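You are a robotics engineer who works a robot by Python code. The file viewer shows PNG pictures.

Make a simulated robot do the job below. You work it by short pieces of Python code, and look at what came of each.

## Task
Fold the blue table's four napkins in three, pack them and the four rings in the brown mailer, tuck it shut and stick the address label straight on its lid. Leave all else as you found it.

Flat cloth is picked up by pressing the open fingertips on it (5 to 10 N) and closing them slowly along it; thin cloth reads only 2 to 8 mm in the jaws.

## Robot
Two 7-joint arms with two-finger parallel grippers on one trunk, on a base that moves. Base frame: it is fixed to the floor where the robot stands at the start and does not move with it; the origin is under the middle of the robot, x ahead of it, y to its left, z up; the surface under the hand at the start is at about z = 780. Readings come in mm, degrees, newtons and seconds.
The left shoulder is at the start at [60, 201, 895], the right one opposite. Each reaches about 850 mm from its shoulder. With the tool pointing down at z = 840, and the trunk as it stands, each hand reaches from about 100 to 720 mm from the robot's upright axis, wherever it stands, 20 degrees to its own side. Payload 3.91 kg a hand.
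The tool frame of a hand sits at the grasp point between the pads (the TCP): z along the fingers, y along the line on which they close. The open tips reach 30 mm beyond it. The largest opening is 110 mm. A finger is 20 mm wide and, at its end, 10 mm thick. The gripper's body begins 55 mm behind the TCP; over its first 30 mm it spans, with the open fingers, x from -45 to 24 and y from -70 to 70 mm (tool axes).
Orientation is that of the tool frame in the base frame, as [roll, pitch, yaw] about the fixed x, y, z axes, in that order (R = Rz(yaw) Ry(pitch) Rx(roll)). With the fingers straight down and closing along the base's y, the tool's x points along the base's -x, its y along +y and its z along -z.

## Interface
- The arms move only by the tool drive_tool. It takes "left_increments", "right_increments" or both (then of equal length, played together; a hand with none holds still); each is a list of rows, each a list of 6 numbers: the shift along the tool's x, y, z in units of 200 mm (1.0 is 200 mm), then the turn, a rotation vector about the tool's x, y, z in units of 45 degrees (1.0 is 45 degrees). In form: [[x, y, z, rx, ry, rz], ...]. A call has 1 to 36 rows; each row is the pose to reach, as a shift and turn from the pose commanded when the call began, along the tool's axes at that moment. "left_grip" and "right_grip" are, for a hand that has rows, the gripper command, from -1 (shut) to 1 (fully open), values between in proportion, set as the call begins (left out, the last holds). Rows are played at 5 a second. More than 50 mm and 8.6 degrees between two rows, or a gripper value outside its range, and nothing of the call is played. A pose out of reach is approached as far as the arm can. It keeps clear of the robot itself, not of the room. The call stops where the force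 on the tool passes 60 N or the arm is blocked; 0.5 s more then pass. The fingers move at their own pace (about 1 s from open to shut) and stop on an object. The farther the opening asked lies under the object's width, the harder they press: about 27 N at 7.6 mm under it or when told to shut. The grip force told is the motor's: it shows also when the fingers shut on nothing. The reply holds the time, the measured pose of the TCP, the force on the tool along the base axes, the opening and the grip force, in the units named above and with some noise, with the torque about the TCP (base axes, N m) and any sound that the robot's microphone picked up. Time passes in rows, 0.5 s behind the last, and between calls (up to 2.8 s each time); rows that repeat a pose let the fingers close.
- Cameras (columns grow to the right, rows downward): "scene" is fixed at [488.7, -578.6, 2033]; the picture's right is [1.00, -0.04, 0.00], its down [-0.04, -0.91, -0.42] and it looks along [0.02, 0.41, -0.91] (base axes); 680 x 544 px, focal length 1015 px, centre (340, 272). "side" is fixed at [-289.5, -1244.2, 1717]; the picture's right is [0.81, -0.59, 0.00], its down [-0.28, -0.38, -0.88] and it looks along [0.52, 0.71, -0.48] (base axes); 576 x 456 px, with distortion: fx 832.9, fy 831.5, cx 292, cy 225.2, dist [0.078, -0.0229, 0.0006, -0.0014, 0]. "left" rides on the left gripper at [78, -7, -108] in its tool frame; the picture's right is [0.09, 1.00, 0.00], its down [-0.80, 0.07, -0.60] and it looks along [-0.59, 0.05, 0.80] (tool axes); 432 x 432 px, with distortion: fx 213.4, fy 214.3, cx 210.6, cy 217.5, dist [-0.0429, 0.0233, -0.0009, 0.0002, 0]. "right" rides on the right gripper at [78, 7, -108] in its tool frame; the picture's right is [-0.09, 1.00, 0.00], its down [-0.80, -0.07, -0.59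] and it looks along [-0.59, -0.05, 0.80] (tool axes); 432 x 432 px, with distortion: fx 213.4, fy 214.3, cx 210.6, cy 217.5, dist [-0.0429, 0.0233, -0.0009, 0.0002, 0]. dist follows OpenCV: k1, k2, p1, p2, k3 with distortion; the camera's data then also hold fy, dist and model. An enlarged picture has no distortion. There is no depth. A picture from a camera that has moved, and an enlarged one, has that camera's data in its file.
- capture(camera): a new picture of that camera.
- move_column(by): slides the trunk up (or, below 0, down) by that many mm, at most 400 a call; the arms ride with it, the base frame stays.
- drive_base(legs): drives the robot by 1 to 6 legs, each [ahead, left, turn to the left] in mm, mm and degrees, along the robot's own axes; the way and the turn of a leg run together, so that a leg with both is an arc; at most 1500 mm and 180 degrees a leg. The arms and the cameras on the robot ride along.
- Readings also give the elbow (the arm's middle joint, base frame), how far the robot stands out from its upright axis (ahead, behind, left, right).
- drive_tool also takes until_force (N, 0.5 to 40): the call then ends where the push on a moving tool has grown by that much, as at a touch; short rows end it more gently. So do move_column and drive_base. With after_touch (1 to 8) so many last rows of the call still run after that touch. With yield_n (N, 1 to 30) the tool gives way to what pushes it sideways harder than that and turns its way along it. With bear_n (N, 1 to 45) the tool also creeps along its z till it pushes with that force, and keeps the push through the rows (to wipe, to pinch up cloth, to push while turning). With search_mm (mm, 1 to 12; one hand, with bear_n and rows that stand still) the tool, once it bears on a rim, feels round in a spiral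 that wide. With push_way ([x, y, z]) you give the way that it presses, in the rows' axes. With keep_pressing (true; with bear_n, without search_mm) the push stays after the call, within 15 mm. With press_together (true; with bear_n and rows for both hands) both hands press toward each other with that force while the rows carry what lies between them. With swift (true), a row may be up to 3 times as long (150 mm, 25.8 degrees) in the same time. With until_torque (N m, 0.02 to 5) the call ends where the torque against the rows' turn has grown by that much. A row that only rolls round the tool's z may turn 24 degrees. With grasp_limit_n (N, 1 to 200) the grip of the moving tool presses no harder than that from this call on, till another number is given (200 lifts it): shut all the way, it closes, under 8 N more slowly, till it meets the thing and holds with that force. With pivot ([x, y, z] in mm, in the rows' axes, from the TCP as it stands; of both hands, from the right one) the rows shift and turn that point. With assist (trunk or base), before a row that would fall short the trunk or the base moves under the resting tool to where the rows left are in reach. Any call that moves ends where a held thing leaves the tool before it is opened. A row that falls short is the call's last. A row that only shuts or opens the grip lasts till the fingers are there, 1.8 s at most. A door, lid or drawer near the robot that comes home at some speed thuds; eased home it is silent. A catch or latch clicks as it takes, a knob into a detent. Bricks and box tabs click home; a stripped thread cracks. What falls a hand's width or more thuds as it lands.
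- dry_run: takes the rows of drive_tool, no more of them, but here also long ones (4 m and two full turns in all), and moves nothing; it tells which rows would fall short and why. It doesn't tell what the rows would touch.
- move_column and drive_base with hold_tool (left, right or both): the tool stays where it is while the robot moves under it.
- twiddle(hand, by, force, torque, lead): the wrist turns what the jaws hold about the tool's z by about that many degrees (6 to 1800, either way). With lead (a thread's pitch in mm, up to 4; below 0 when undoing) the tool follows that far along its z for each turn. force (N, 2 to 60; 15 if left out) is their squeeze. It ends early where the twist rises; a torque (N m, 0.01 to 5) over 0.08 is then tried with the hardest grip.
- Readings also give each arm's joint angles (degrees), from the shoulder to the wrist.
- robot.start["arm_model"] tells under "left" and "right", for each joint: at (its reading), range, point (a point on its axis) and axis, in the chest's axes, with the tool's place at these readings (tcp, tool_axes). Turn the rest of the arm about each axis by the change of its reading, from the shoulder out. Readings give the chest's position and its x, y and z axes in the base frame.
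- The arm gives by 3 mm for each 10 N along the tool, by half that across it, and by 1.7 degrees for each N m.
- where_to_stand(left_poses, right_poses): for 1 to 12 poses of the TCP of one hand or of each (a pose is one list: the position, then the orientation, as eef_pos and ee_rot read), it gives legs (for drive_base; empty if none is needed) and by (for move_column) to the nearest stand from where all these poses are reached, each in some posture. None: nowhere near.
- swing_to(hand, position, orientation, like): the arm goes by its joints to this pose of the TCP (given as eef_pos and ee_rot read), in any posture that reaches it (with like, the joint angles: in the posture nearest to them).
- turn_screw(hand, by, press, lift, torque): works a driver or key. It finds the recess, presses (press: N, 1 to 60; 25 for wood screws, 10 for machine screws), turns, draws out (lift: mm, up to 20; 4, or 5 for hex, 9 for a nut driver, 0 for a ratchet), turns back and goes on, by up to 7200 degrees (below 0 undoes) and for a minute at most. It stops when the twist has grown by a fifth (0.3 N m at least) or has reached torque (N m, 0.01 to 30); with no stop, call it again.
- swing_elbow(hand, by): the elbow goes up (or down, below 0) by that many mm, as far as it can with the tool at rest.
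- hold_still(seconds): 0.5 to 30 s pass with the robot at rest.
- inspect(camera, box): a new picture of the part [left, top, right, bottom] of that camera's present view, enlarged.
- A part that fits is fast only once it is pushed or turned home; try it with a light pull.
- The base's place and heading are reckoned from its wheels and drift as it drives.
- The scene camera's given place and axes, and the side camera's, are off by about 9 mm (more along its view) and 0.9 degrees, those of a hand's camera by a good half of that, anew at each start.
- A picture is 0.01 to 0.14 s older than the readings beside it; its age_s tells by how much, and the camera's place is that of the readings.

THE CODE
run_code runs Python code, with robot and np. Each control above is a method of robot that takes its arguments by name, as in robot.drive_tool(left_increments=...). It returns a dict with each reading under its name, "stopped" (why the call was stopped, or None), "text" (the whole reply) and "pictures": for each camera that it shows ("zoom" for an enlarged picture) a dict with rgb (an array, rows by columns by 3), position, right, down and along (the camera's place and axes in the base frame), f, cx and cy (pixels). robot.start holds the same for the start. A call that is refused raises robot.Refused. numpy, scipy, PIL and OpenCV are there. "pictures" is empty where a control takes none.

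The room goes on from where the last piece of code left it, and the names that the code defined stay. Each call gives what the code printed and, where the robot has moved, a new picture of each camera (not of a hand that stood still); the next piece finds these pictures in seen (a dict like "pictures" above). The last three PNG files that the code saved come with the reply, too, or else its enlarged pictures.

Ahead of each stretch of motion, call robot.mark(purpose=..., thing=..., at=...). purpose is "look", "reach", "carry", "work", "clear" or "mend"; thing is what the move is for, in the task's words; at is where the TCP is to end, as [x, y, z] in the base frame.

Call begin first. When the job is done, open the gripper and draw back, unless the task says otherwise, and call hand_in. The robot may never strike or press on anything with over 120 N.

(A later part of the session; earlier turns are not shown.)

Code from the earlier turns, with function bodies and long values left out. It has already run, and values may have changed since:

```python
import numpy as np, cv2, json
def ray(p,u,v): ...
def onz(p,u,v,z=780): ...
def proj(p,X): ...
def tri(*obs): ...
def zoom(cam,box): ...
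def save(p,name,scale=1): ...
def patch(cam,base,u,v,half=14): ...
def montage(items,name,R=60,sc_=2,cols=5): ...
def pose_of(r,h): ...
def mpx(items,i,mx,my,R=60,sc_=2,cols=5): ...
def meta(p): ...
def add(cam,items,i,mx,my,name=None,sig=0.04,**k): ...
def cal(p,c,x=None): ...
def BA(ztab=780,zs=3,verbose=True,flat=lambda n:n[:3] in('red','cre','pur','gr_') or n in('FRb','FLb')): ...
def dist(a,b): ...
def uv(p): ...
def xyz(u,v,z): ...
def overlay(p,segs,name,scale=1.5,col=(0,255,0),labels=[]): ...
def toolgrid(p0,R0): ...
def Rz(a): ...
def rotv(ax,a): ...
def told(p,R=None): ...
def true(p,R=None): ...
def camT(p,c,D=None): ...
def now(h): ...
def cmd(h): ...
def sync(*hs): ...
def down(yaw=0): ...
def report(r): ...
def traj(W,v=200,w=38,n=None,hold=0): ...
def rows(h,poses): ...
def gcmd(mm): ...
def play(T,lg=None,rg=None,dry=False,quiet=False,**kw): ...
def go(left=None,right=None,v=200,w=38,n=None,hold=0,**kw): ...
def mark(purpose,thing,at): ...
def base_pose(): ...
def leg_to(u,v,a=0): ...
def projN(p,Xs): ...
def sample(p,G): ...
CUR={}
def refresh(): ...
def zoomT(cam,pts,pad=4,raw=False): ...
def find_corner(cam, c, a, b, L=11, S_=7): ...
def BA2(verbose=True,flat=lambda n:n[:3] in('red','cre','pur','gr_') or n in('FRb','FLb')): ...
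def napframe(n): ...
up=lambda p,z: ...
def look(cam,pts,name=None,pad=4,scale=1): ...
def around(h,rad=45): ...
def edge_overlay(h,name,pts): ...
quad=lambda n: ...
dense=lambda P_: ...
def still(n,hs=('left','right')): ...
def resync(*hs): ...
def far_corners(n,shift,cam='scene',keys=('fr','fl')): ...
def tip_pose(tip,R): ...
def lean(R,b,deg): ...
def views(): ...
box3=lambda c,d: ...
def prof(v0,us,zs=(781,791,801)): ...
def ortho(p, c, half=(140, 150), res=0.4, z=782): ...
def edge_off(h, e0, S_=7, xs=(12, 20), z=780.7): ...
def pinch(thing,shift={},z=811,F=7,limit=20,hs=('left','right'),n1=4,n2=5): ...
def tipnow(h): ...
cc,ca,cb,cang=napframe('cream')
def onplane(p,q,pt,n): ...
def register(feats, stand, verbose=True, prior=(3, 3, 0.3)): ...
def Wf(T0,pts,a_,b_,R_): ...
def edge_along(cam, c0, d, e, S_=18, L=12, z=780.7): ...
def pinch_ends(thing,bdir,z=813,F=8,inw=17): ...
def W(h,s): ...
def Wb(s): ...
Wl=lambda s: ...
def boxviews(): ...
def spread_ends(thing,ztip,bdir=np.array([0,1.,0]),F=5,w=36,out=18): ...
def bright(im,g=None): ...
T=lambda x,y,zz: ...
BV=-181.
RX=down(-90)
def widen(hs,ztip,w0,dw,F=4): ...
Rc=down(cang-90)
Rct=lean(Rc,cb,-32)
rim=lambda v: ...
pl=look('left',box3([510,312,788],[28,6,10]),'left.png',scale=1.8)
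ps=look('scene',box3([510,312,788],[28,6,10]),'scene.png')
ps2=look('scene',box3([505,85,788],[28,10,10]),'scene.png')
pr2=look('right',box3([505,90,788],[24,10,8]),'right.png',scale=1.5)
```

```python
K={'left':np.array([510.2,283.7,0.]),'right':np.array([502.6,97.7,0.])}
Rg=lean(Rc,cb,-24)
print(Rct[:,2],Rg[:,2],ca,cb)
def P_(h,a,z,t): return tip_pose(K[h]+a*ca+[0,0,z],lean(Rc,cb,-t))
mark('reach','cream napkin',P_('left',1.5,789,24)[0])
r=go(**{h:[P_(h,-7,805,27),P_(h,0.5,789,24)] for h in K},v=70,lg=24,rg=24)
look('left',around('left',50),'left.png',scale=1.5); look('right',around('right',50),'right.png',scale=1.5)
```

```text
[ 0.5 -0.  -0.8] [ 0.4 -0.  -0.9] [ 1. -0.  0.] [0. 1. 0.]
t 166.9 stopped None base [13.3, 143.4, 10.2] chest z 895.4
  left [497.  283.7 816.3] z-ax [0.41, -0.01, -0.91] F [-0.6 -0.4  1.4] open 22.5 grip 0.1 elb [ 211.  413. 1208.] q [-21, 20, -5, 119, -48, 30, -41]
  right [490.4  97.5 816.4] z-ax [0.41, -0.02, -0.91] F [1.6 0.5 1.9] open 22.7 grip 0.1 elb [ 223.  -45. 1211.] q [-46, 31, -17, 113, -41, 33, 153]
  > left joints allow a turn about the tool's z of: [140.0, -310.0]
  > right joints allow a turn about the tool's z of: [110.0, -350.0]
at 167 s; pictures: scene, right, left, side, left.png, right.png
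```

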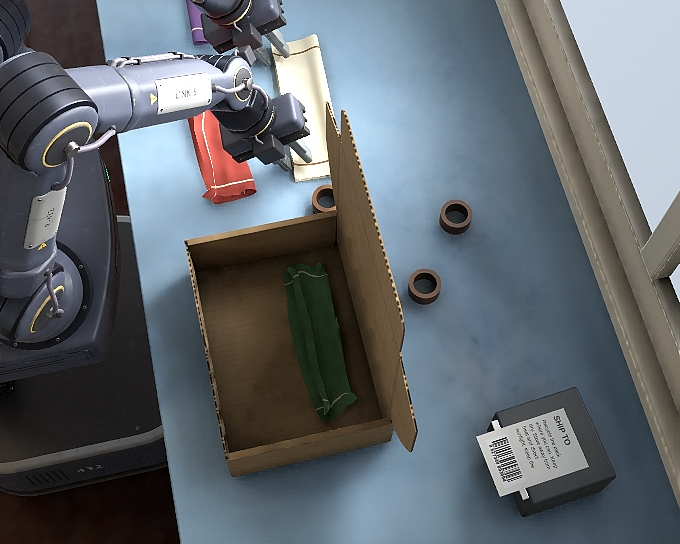

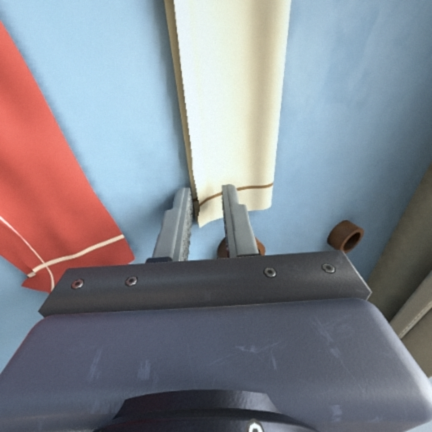

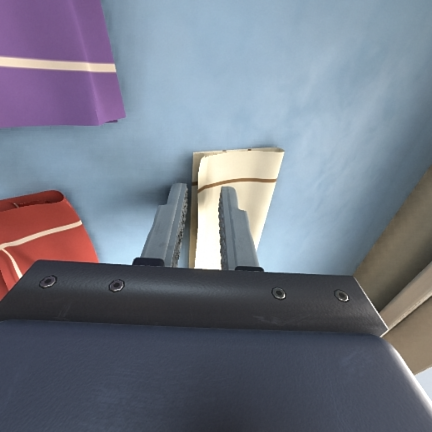

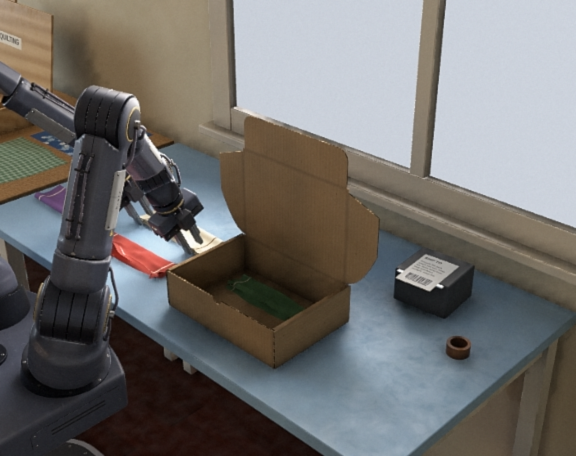

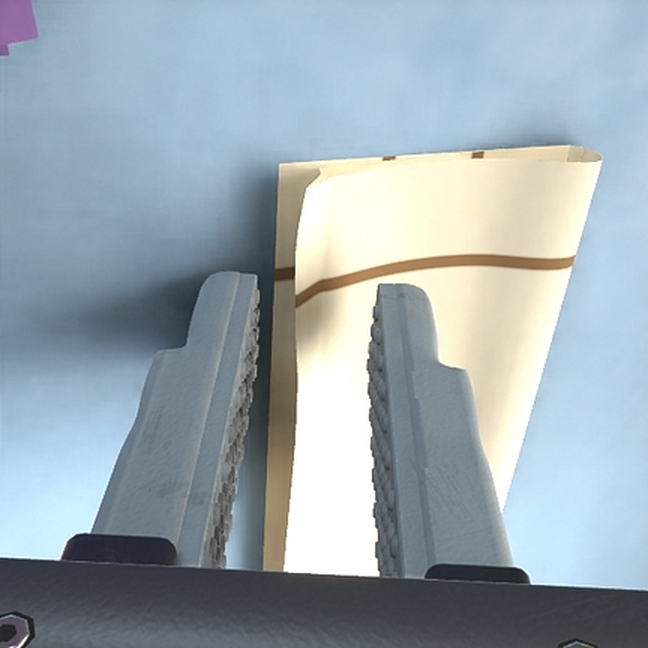

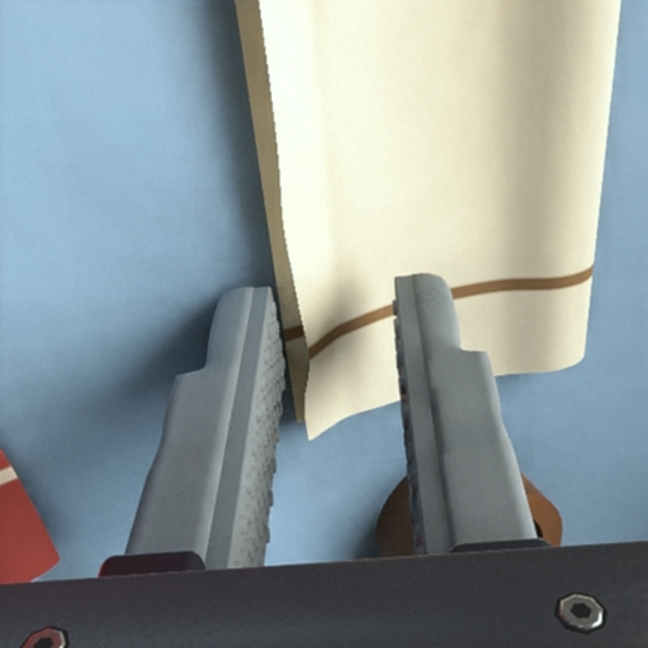

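```python
mark('work','cream napkin',P_('left',1.5,785,22)[0])
T={h:[P_(h,1,787,23),P_(h,1.5,785,22)]+[P_(h,1.5,784.7,22)]*3 for h in K}
r=play(T,lg=0,rg=0)
look('left',around('left',50),'left.png',scale=1.5); look('right',around('right',50),'right.png',scale=1.5)
```

```text
t 168.0 stopped None base [13.3, 143.4, 10.2] chest z 895.3
  left [498.9 283.6 812.2] z-ax [0.37, -0.01, -0.93] F [-1.5  1.   1.8] open 1.7 grip 24.0 elb [ 219.  412. 1205.] q [-19, 22, -4, 117, -44, 32, -44]
  right [493.1  97.4 812.6] z-ax [0.37, -0.02, -0.93] F [0.2 0.5 2.3] open 1.7 grip 26.9 elb [ 232.  -46. 1208.] q [-43, 32, -15, 111, -38, 35, 150]
  > left joints allow a turn about the tool's z of: [140.0, -310.0]
  > right joints allow a turn about the tool's z of: [110.0, -340.0]
at 168 s; pictures: scene, right, left, side, left.png, right.png
```

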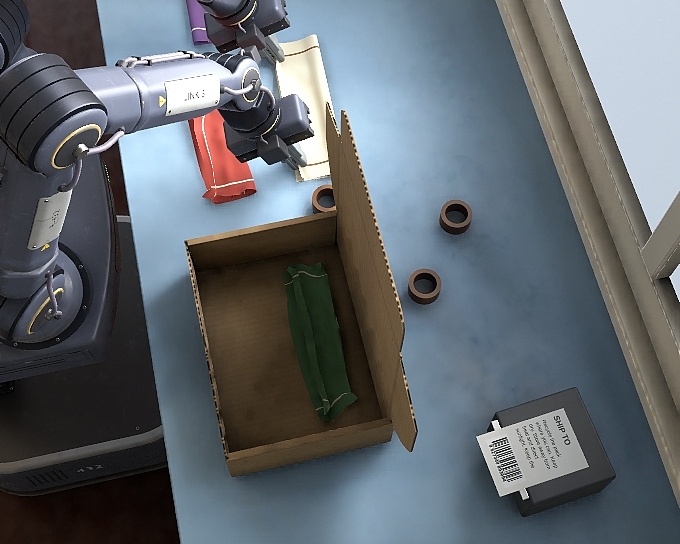

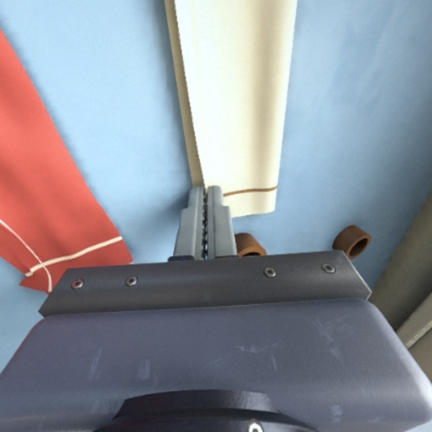

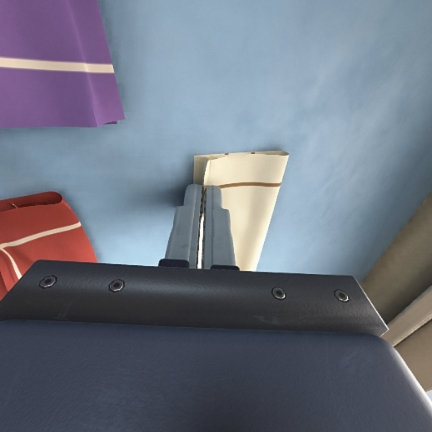

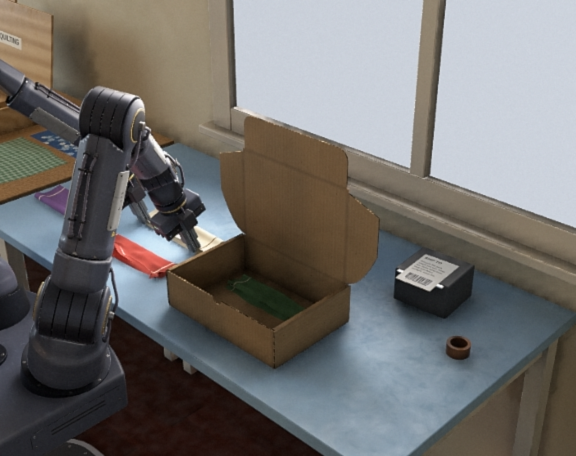

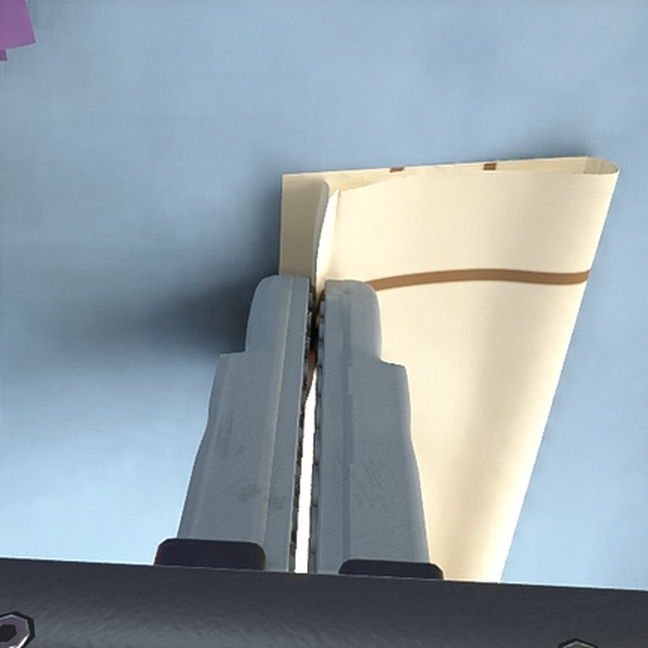

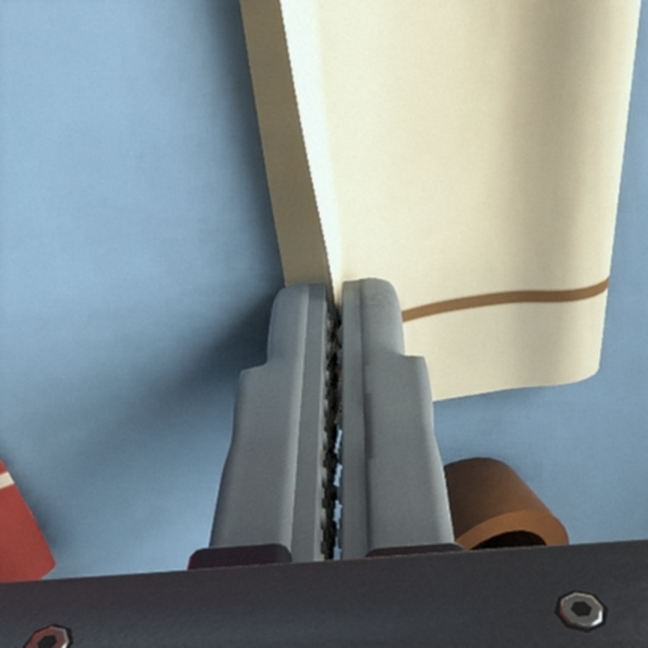

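```python
bv=base_pose()[1]; print(base_pose())
S2={'left':93.2,'right':-93.2}
def PX(h,u,vc,z,t=0,R=RX): return tip_pose([u,vc+S2[h],z],lean(R,np.array([0,1.,0]),t))
for off in (0,40):
    vc=bv+off
    W={h:[P_(h,8,850,16),P_(h,-15,945,12),PX(h,400,vc,1035),PX(h,352,vc,950),PX(h,432,vc,862),PX(h,362,vc,797,-6)] for h in K}
    go(**W,dry=True)
```

```text
[ 40.1 142.    0. ]
18 rows: every row is in reach
18 rows: every row is in reach
at 168 s; pictures: scene, side
```

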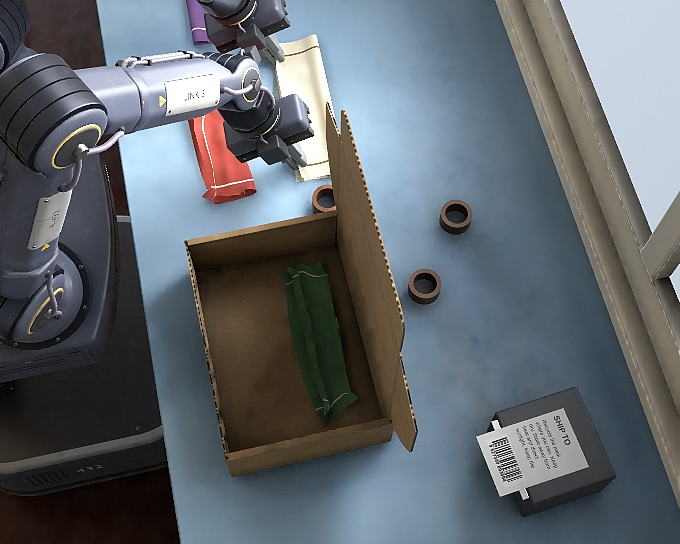

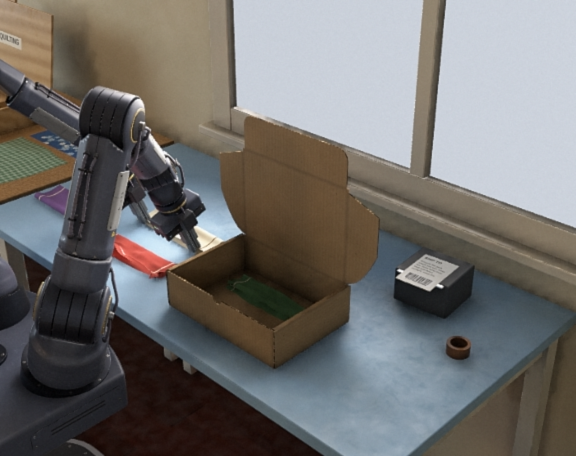

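```python
vc=bv
mark('carry','cream napkin',PX('left',385,vc,1035)[0])
r=go(**{h:[P_(h,8,850,16),P_(h,-12,950,12),PX(h,385,vc,1035)] for h in K},v=140)
look('side',box3([400,140,960],[90,150,110]),'side.png',scale=1.5)
look('left',around('left',120),'left.png',scale=1.5); look('right',around('right',120),'right.png',scale=1.5)
```

```text
t 171.8 stopped None base [13.3, 143.4, 10.2] chest z 895.3
  left [ 384.   234.3 1064.2] z-ax [-0.0, 0.01, -1.0] F [ 0.2  0.4 -0.8] open 1.8 grip 16.5 elb [ 149.  433. 1218.] q [-29, 9, 12, 85, -17, 100, -50]
  right [ 384.7   48.9 1064.2] z-ax [-0.0, 0.0, -1.0] F [0.4 0.2 0.1] open 1.8 grip 16.4 elb [ 141. -141. 1222.] q [-44, 9, -5, 85, -15, 99, 128]
  > left joints allow a turn about the tool's z of: [120.0, -220.0]
  > right joints allow a turn about the tool's z of: [40.0, -300.0]
at 173 s; pictures: scene, right, left, side, side.png, left.png, right.png
```

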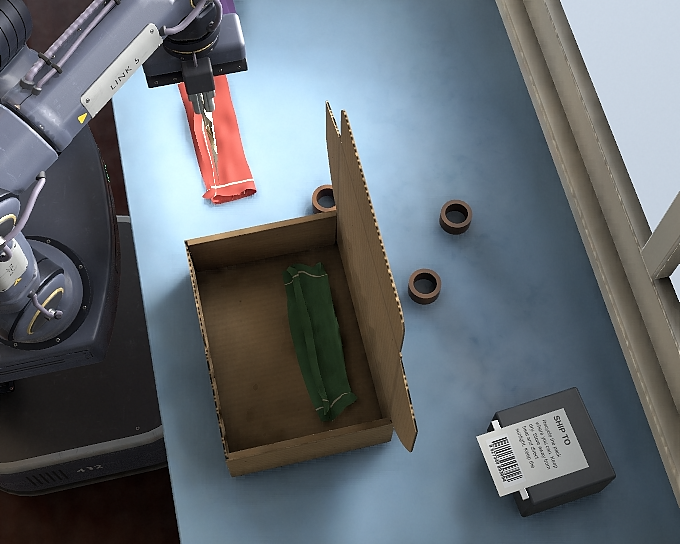

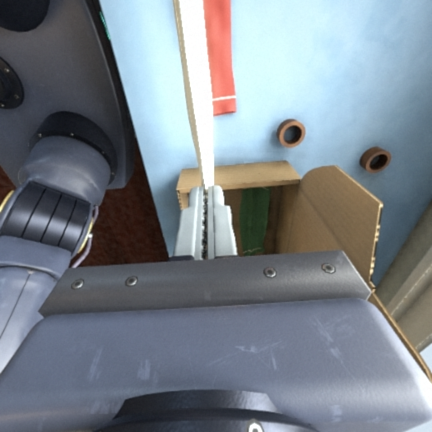

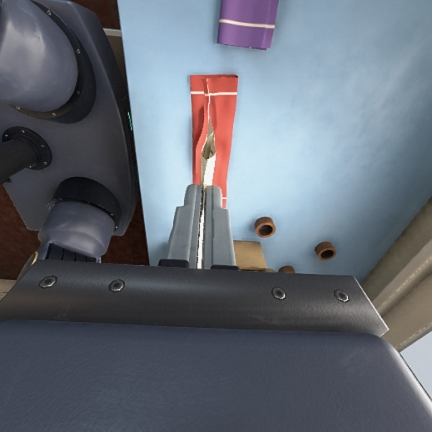

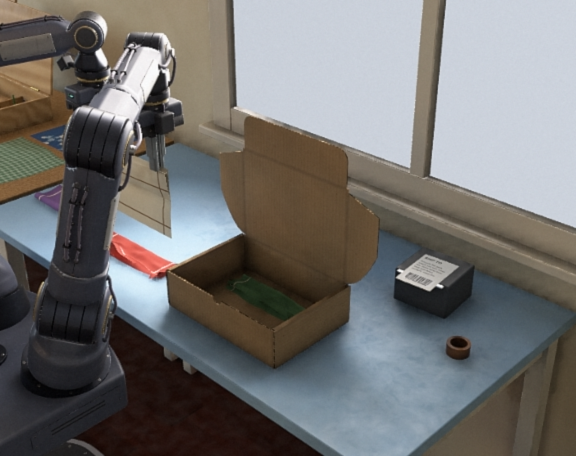

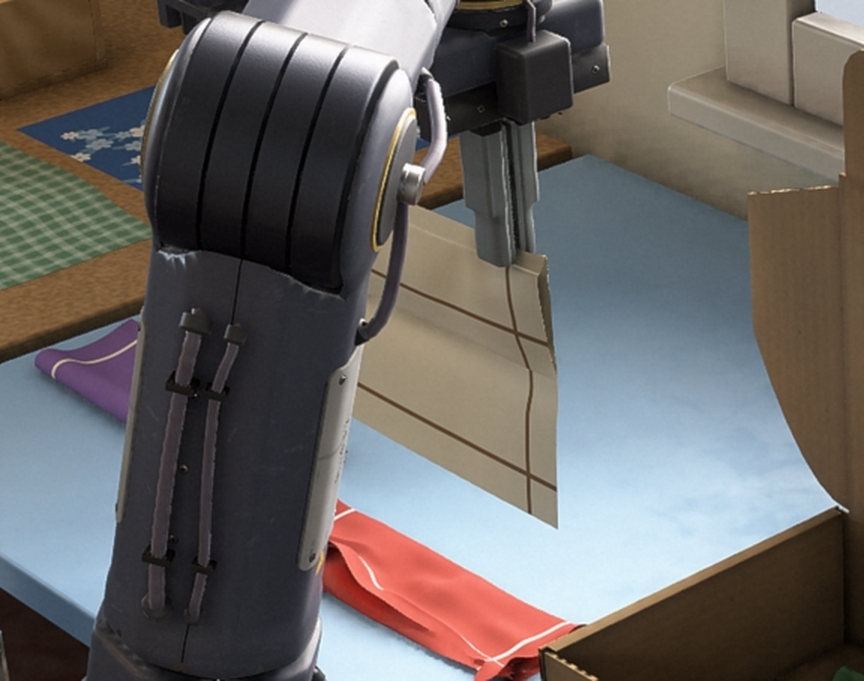

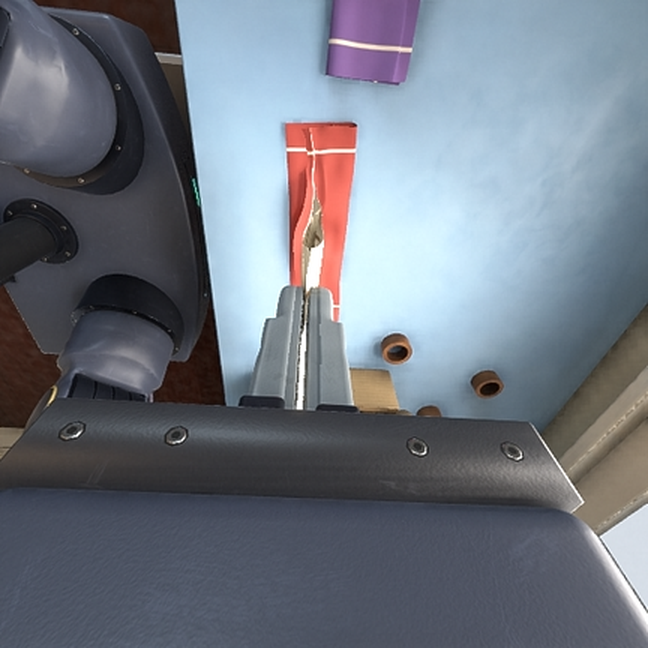

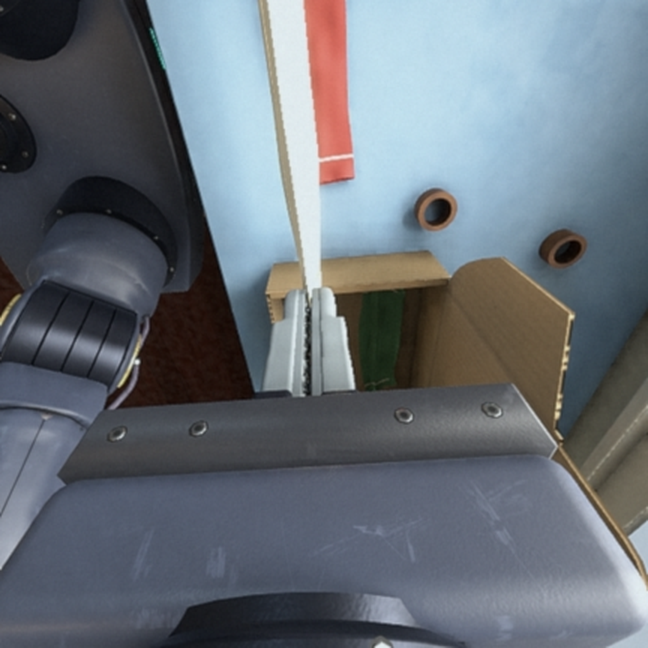

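```python
ps=look('side',box3([400,140,960],[90,150,110]))
c=onplane(ps,(557/1.5,528/1.5),np.array([385,0,0.]),np.array([1.,0,0])); print(c, onplane(ps,(557/1.5,372/1.5),np.array([385,0,0.]),np.array([1.,0,0])),onplane(ps,(547/1.5,255/1.5),np.array([385,0,0.]),np.array([1.,0,0])))
assert c[2]>872
mark('carry','cream napkin',[385,BV+93,1065])
r=robot.drive_base(legs=[leg_to(40,BV,0)]); report(r); sync()
print(base_pose())
look('side',box3([420,-185,930],[110,160,140]),'side.png',scale=1.5)
look('scene',box3([420,-185,900],[130,170,100]),'scene.png',scale=1.5)
```

```text
[385.   27.3 884.7] [385.   16.9 979.6] [ 385.    17.6 1044.5]
t 175.0 stopped None base [71.6, -172.2, 10.2] chest z 895.3
  left [ 383.6  -85.9 1064.1] z-ax [-0.0, 0.0, -1.0] F [ 0.3  0.4 -0.6] open 1.8 grip 16.0 elb [ 148.  112. 1218.] q [-29, 9, 12, 85, -17, 100, -50]
  right [ 383.8 -271.4 1064.7] z-ax [-0.0, -0.0, -1.0] F [ 0.5 -0.1  0. ] open 1.8 grip 16.1 elb [ 139. -461. 1222.] q [-44, 9, -5, 85, -15, 99, 128]
[  41.8 -179.     0. ]
at 175 s; pictures: scene, right, left, side, side.png, scene.png
```

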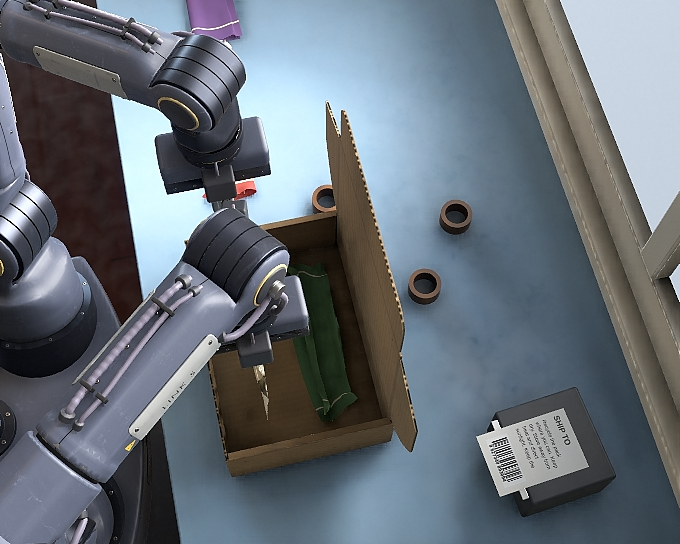

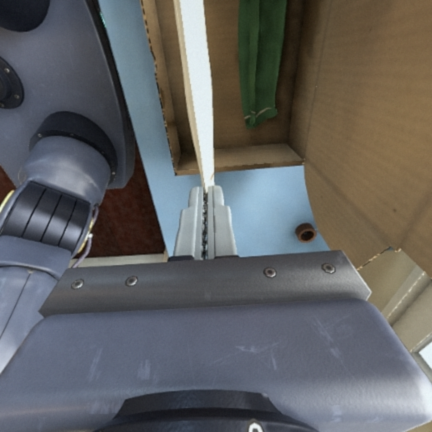

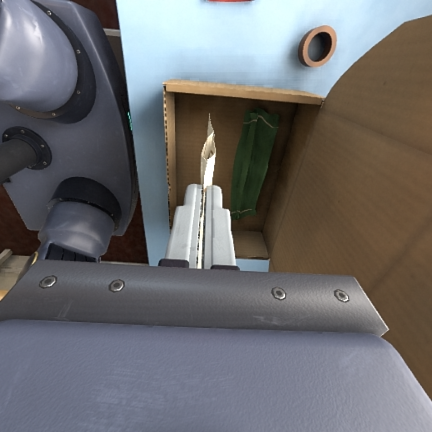

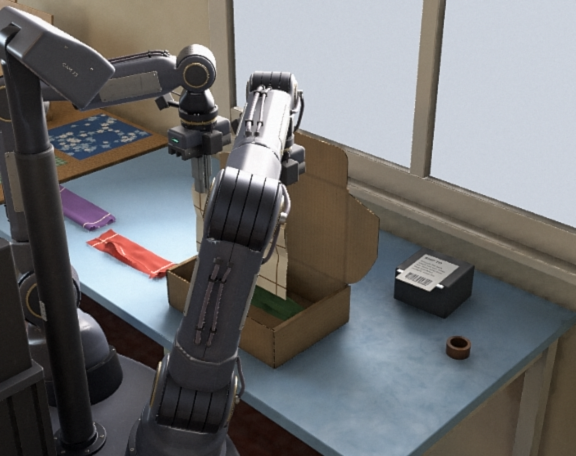

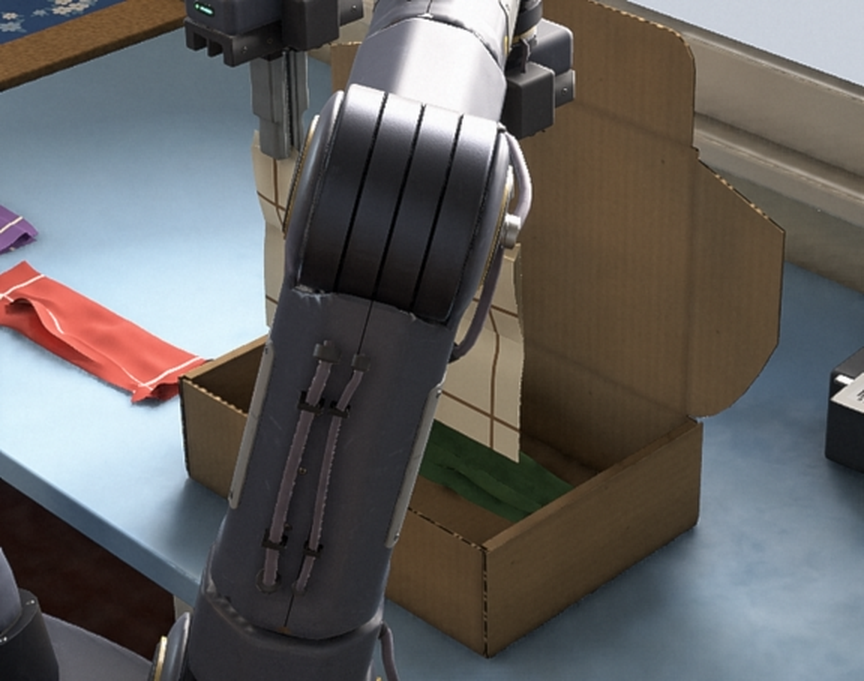

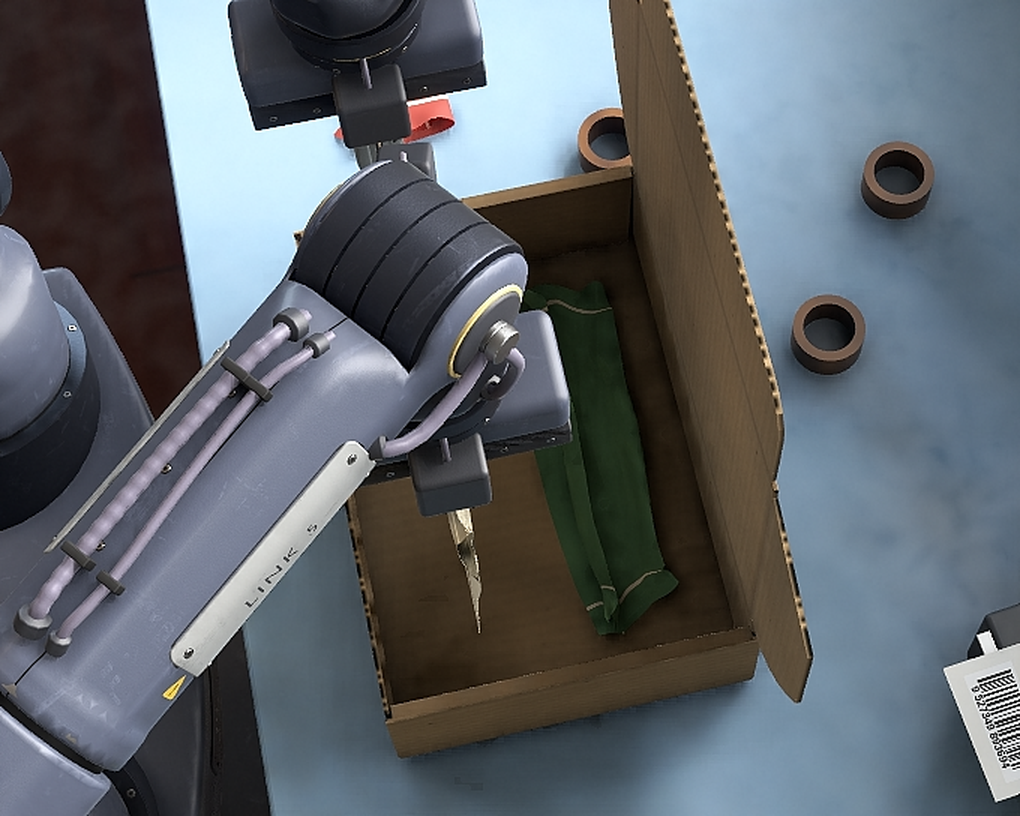

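```python
def boxsegs(u0=324,u1=529,v0=-330.5,v1=-31.5,z=863.5):
    c=[(u0,v0,z),(u1,v0,z),(u1,v1,z),(u0,v1,z)]; c=[np.array(x,float) for x in c]
    return [(c[i],c[(i+1)%4]) for i in range(4)]
pl=look('left',box3([425,-60,863],[115,50,5])); overlay(pl,boxsegs(),'left.png')
pr=look('right',box3([425,-300,863],[115,50,5])); overlay(pr,boxsegs(),'right.png')
psn=look('scene',box3([425,-185,863],[115,160,5])); overlay(psn,boxsegs(),'scene.png')
```

```text
at 175 s; pictures: left.png, right.png, scene.png
```

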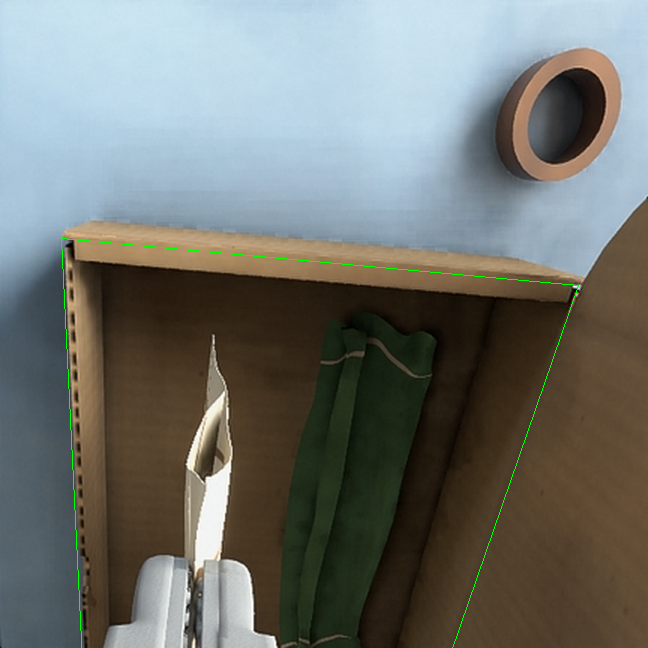

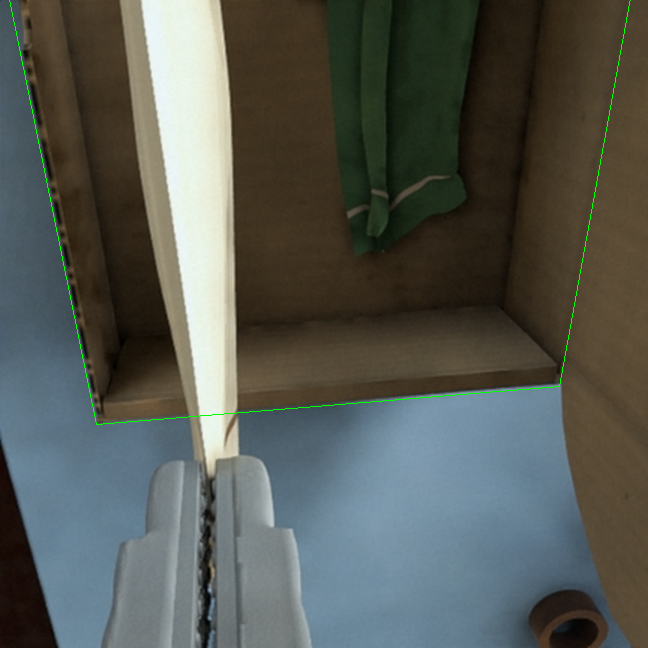

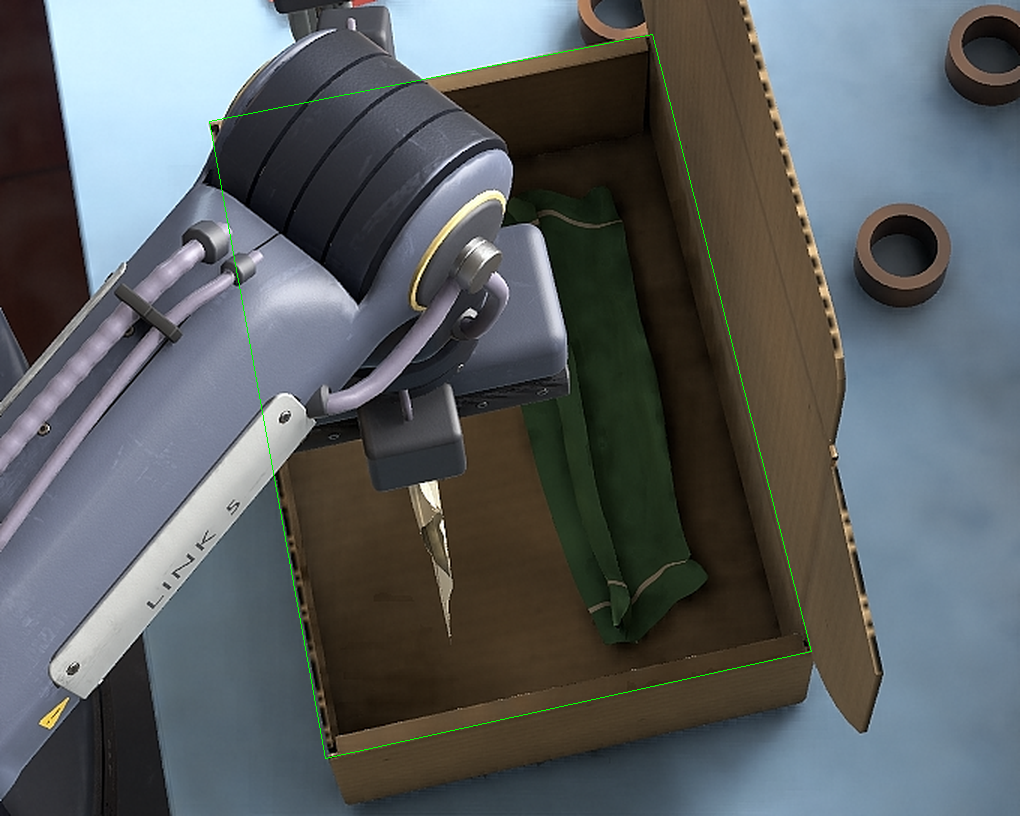

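```python
FL=783.5
def BX(u,hgt,t=0,vc=BV): return {h:PX(h,u,vc,FL+hgt,t) for h in S2}
def seq(*ps): return {h:[p[h] for p in ps] for h in ps[0]}
mark('carry','cream napkin',BX(430,80)['left'][0])
r=go(**seq(BX(360,215),BX(347,167),BX(362,151),BX(387,132),BX(430,80)),v=90)
boxviews()
```

```text
t 178.2 stopped None base [71.5, -172.4, 10.2] chest z 895.3
  left [429.4 -88.1 893.5] z-ax [0.0, 0.01, -1.0] F [ 0.2 -0.  -0.5] open 1.8 grip 16.4 elb [ 201.   94. 1211.] q [-22, 18, 7, 104, -22, 69, -51]
  right [ 430.4 -275.1  893.4] z-ax [-0.0, 0.0, -1.0] F [0.2 0.2 0.1] open 1.8 grip 17.0 elb [ 188. -435. 1218.] q [-35, 18, -9, 104, -16, 68, 123]
  > left joints allow a turn about the tool's z of: [130.0, -300.0]
  > right joints allow a turn about the tool's z of: [50.0, -310.0]
at 178 s; pictures: scene, right, left, side, side.png, left.png, right.png
```

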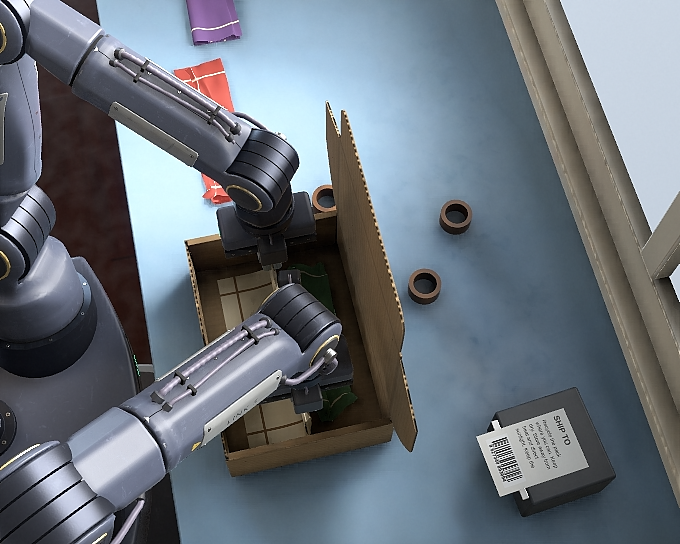

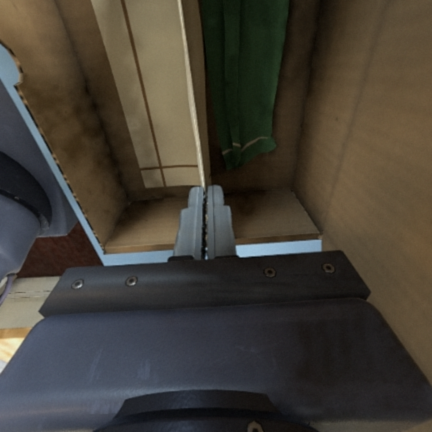

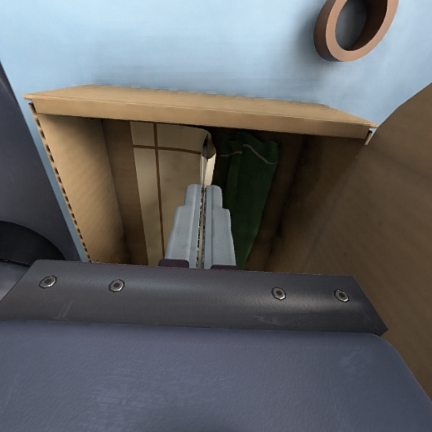

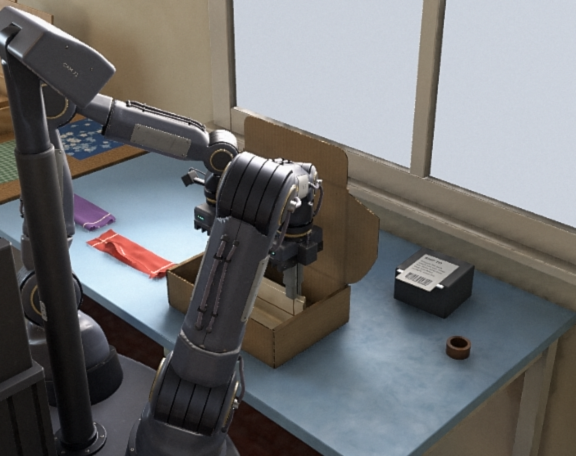

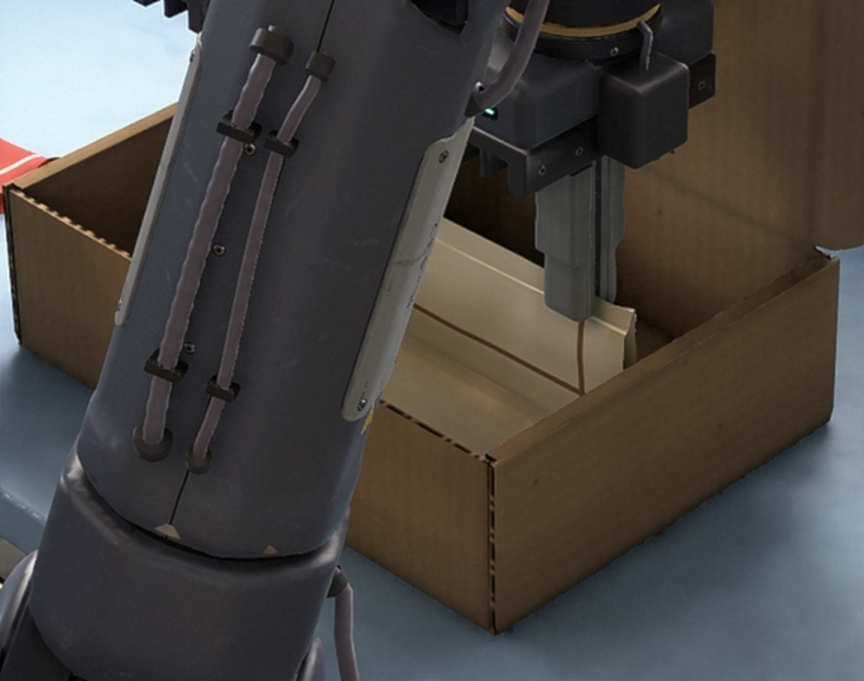

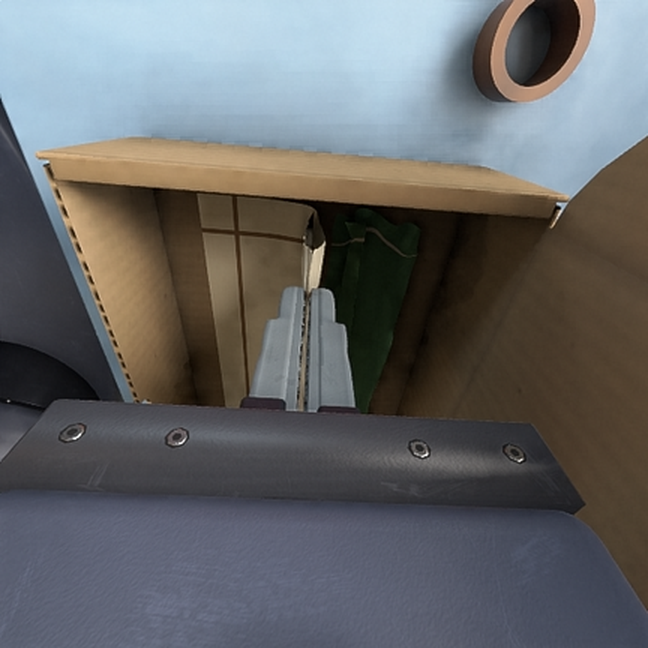

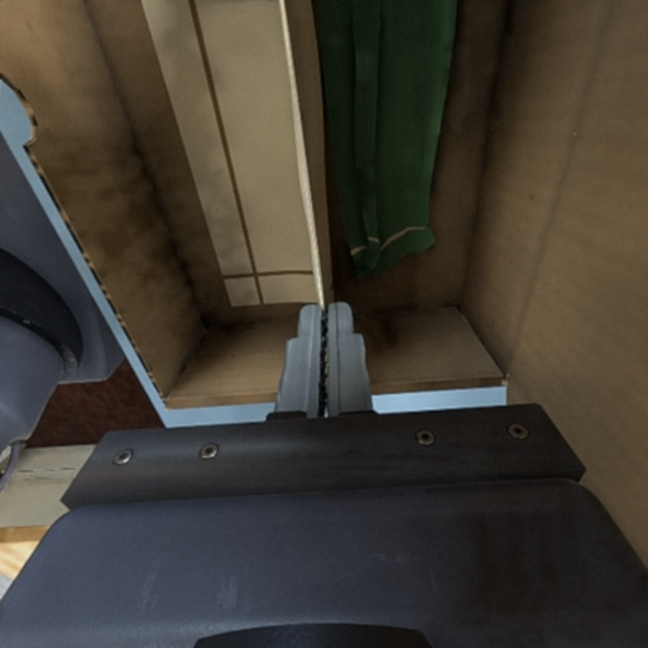

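```python
pl=look('left',around('left',100)); pr=look('right',around('right',100))
for p,q in ((pl,(201,231)),(pl,(215,350)),(pr,(231,306)),(pr,(160,60))): print(onz(p,q[0]/1.5,q[1]/1.5,784.3))
print('floor edges',onz(pl,160/1.5,230/1.5,783.5),onz(pr,203/1.5,324/1.5,783.5))
# finger outline from the picture (left camera): points on the near finger's outer side
p0,R0=now('left')
for q in ((281,292),(277,318),(266,322),(262,350),(252,397),(240,400)):
    X=onplane(pl,(q[0]/1.5,q[1]/1.5),p0+10*R0[:,0],R0[:,0]); print(q,(R0.T@(X-p0)).round(1))
```

```text
[355.1 -81.7 784.3]
[ 352.7 -185.   784.3]
[ 353.9 -303.1  784.3]
[ 355.8 -162.5  784.3]
floor edges [327.3 -83.4 783.5] [ 327.4 -317.1  783.5]
(281, 292) [ 10.  -12.6  24.7]
(277, 318) [ 10.  -12.2   2.9]
(266, 322) [ 10.  -16.2  -0.5]
(262, 350) [ 10.  -15.3 -18. ]
(252, 397) [ 10.  -15.2 -40. ]
(240, 400) [ 10.  -18.4 -41.4]
at 178 s; pictures: 673_zoom.png, 675_zoom.png
```

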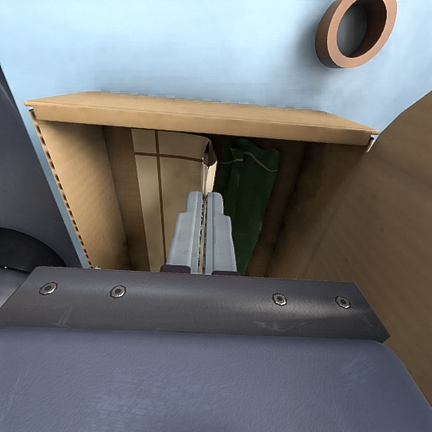

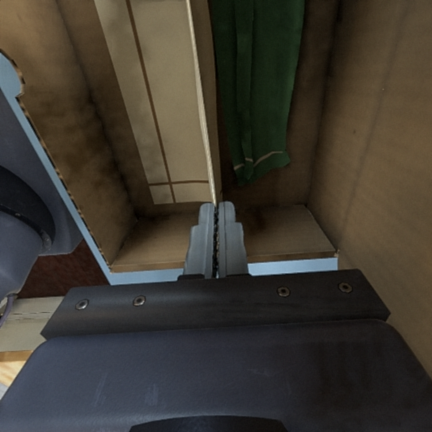

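```python
mark('carry','cream napkin',BX(362.5,12,-6)['left'][0])
r=go(**seq(BX(429,66,-2),BX(419,55,-5),BX(394,33,-9),BX(362.5,12,-6)),v=80)
boxviews()
```

```text
t 180.5 stopped None base [71.5, -172.4, 10.2] chest z 895.3
  left [359.5 -88.3 825.1] z-ax [0.1, 0.0, -0.99] F [ 0.1  0.2 -0.4] open 1.8 grip 16.6 elb [ 175.  101. 1216.] q [-26, 14, 7, 127, -29, 50, -37]
  right [ 359.4 -275.   825.4] z-ax [0.1, 0.0, -0.99] F [0.6 0.1 0. ] open 1.8 grip 16.2 elb [ 160. -447. 1222.] q [-40, 13, -10, 127, -24, 48, 138]
  > left joints allow a turn about the tool's z of: [140.0, -220.0]
  > right joints allow a turn about the tool's z of: [40.0, -350.0]
at 180 s; pictures: scene, right, left, side, side.png, left.png, right.png
```

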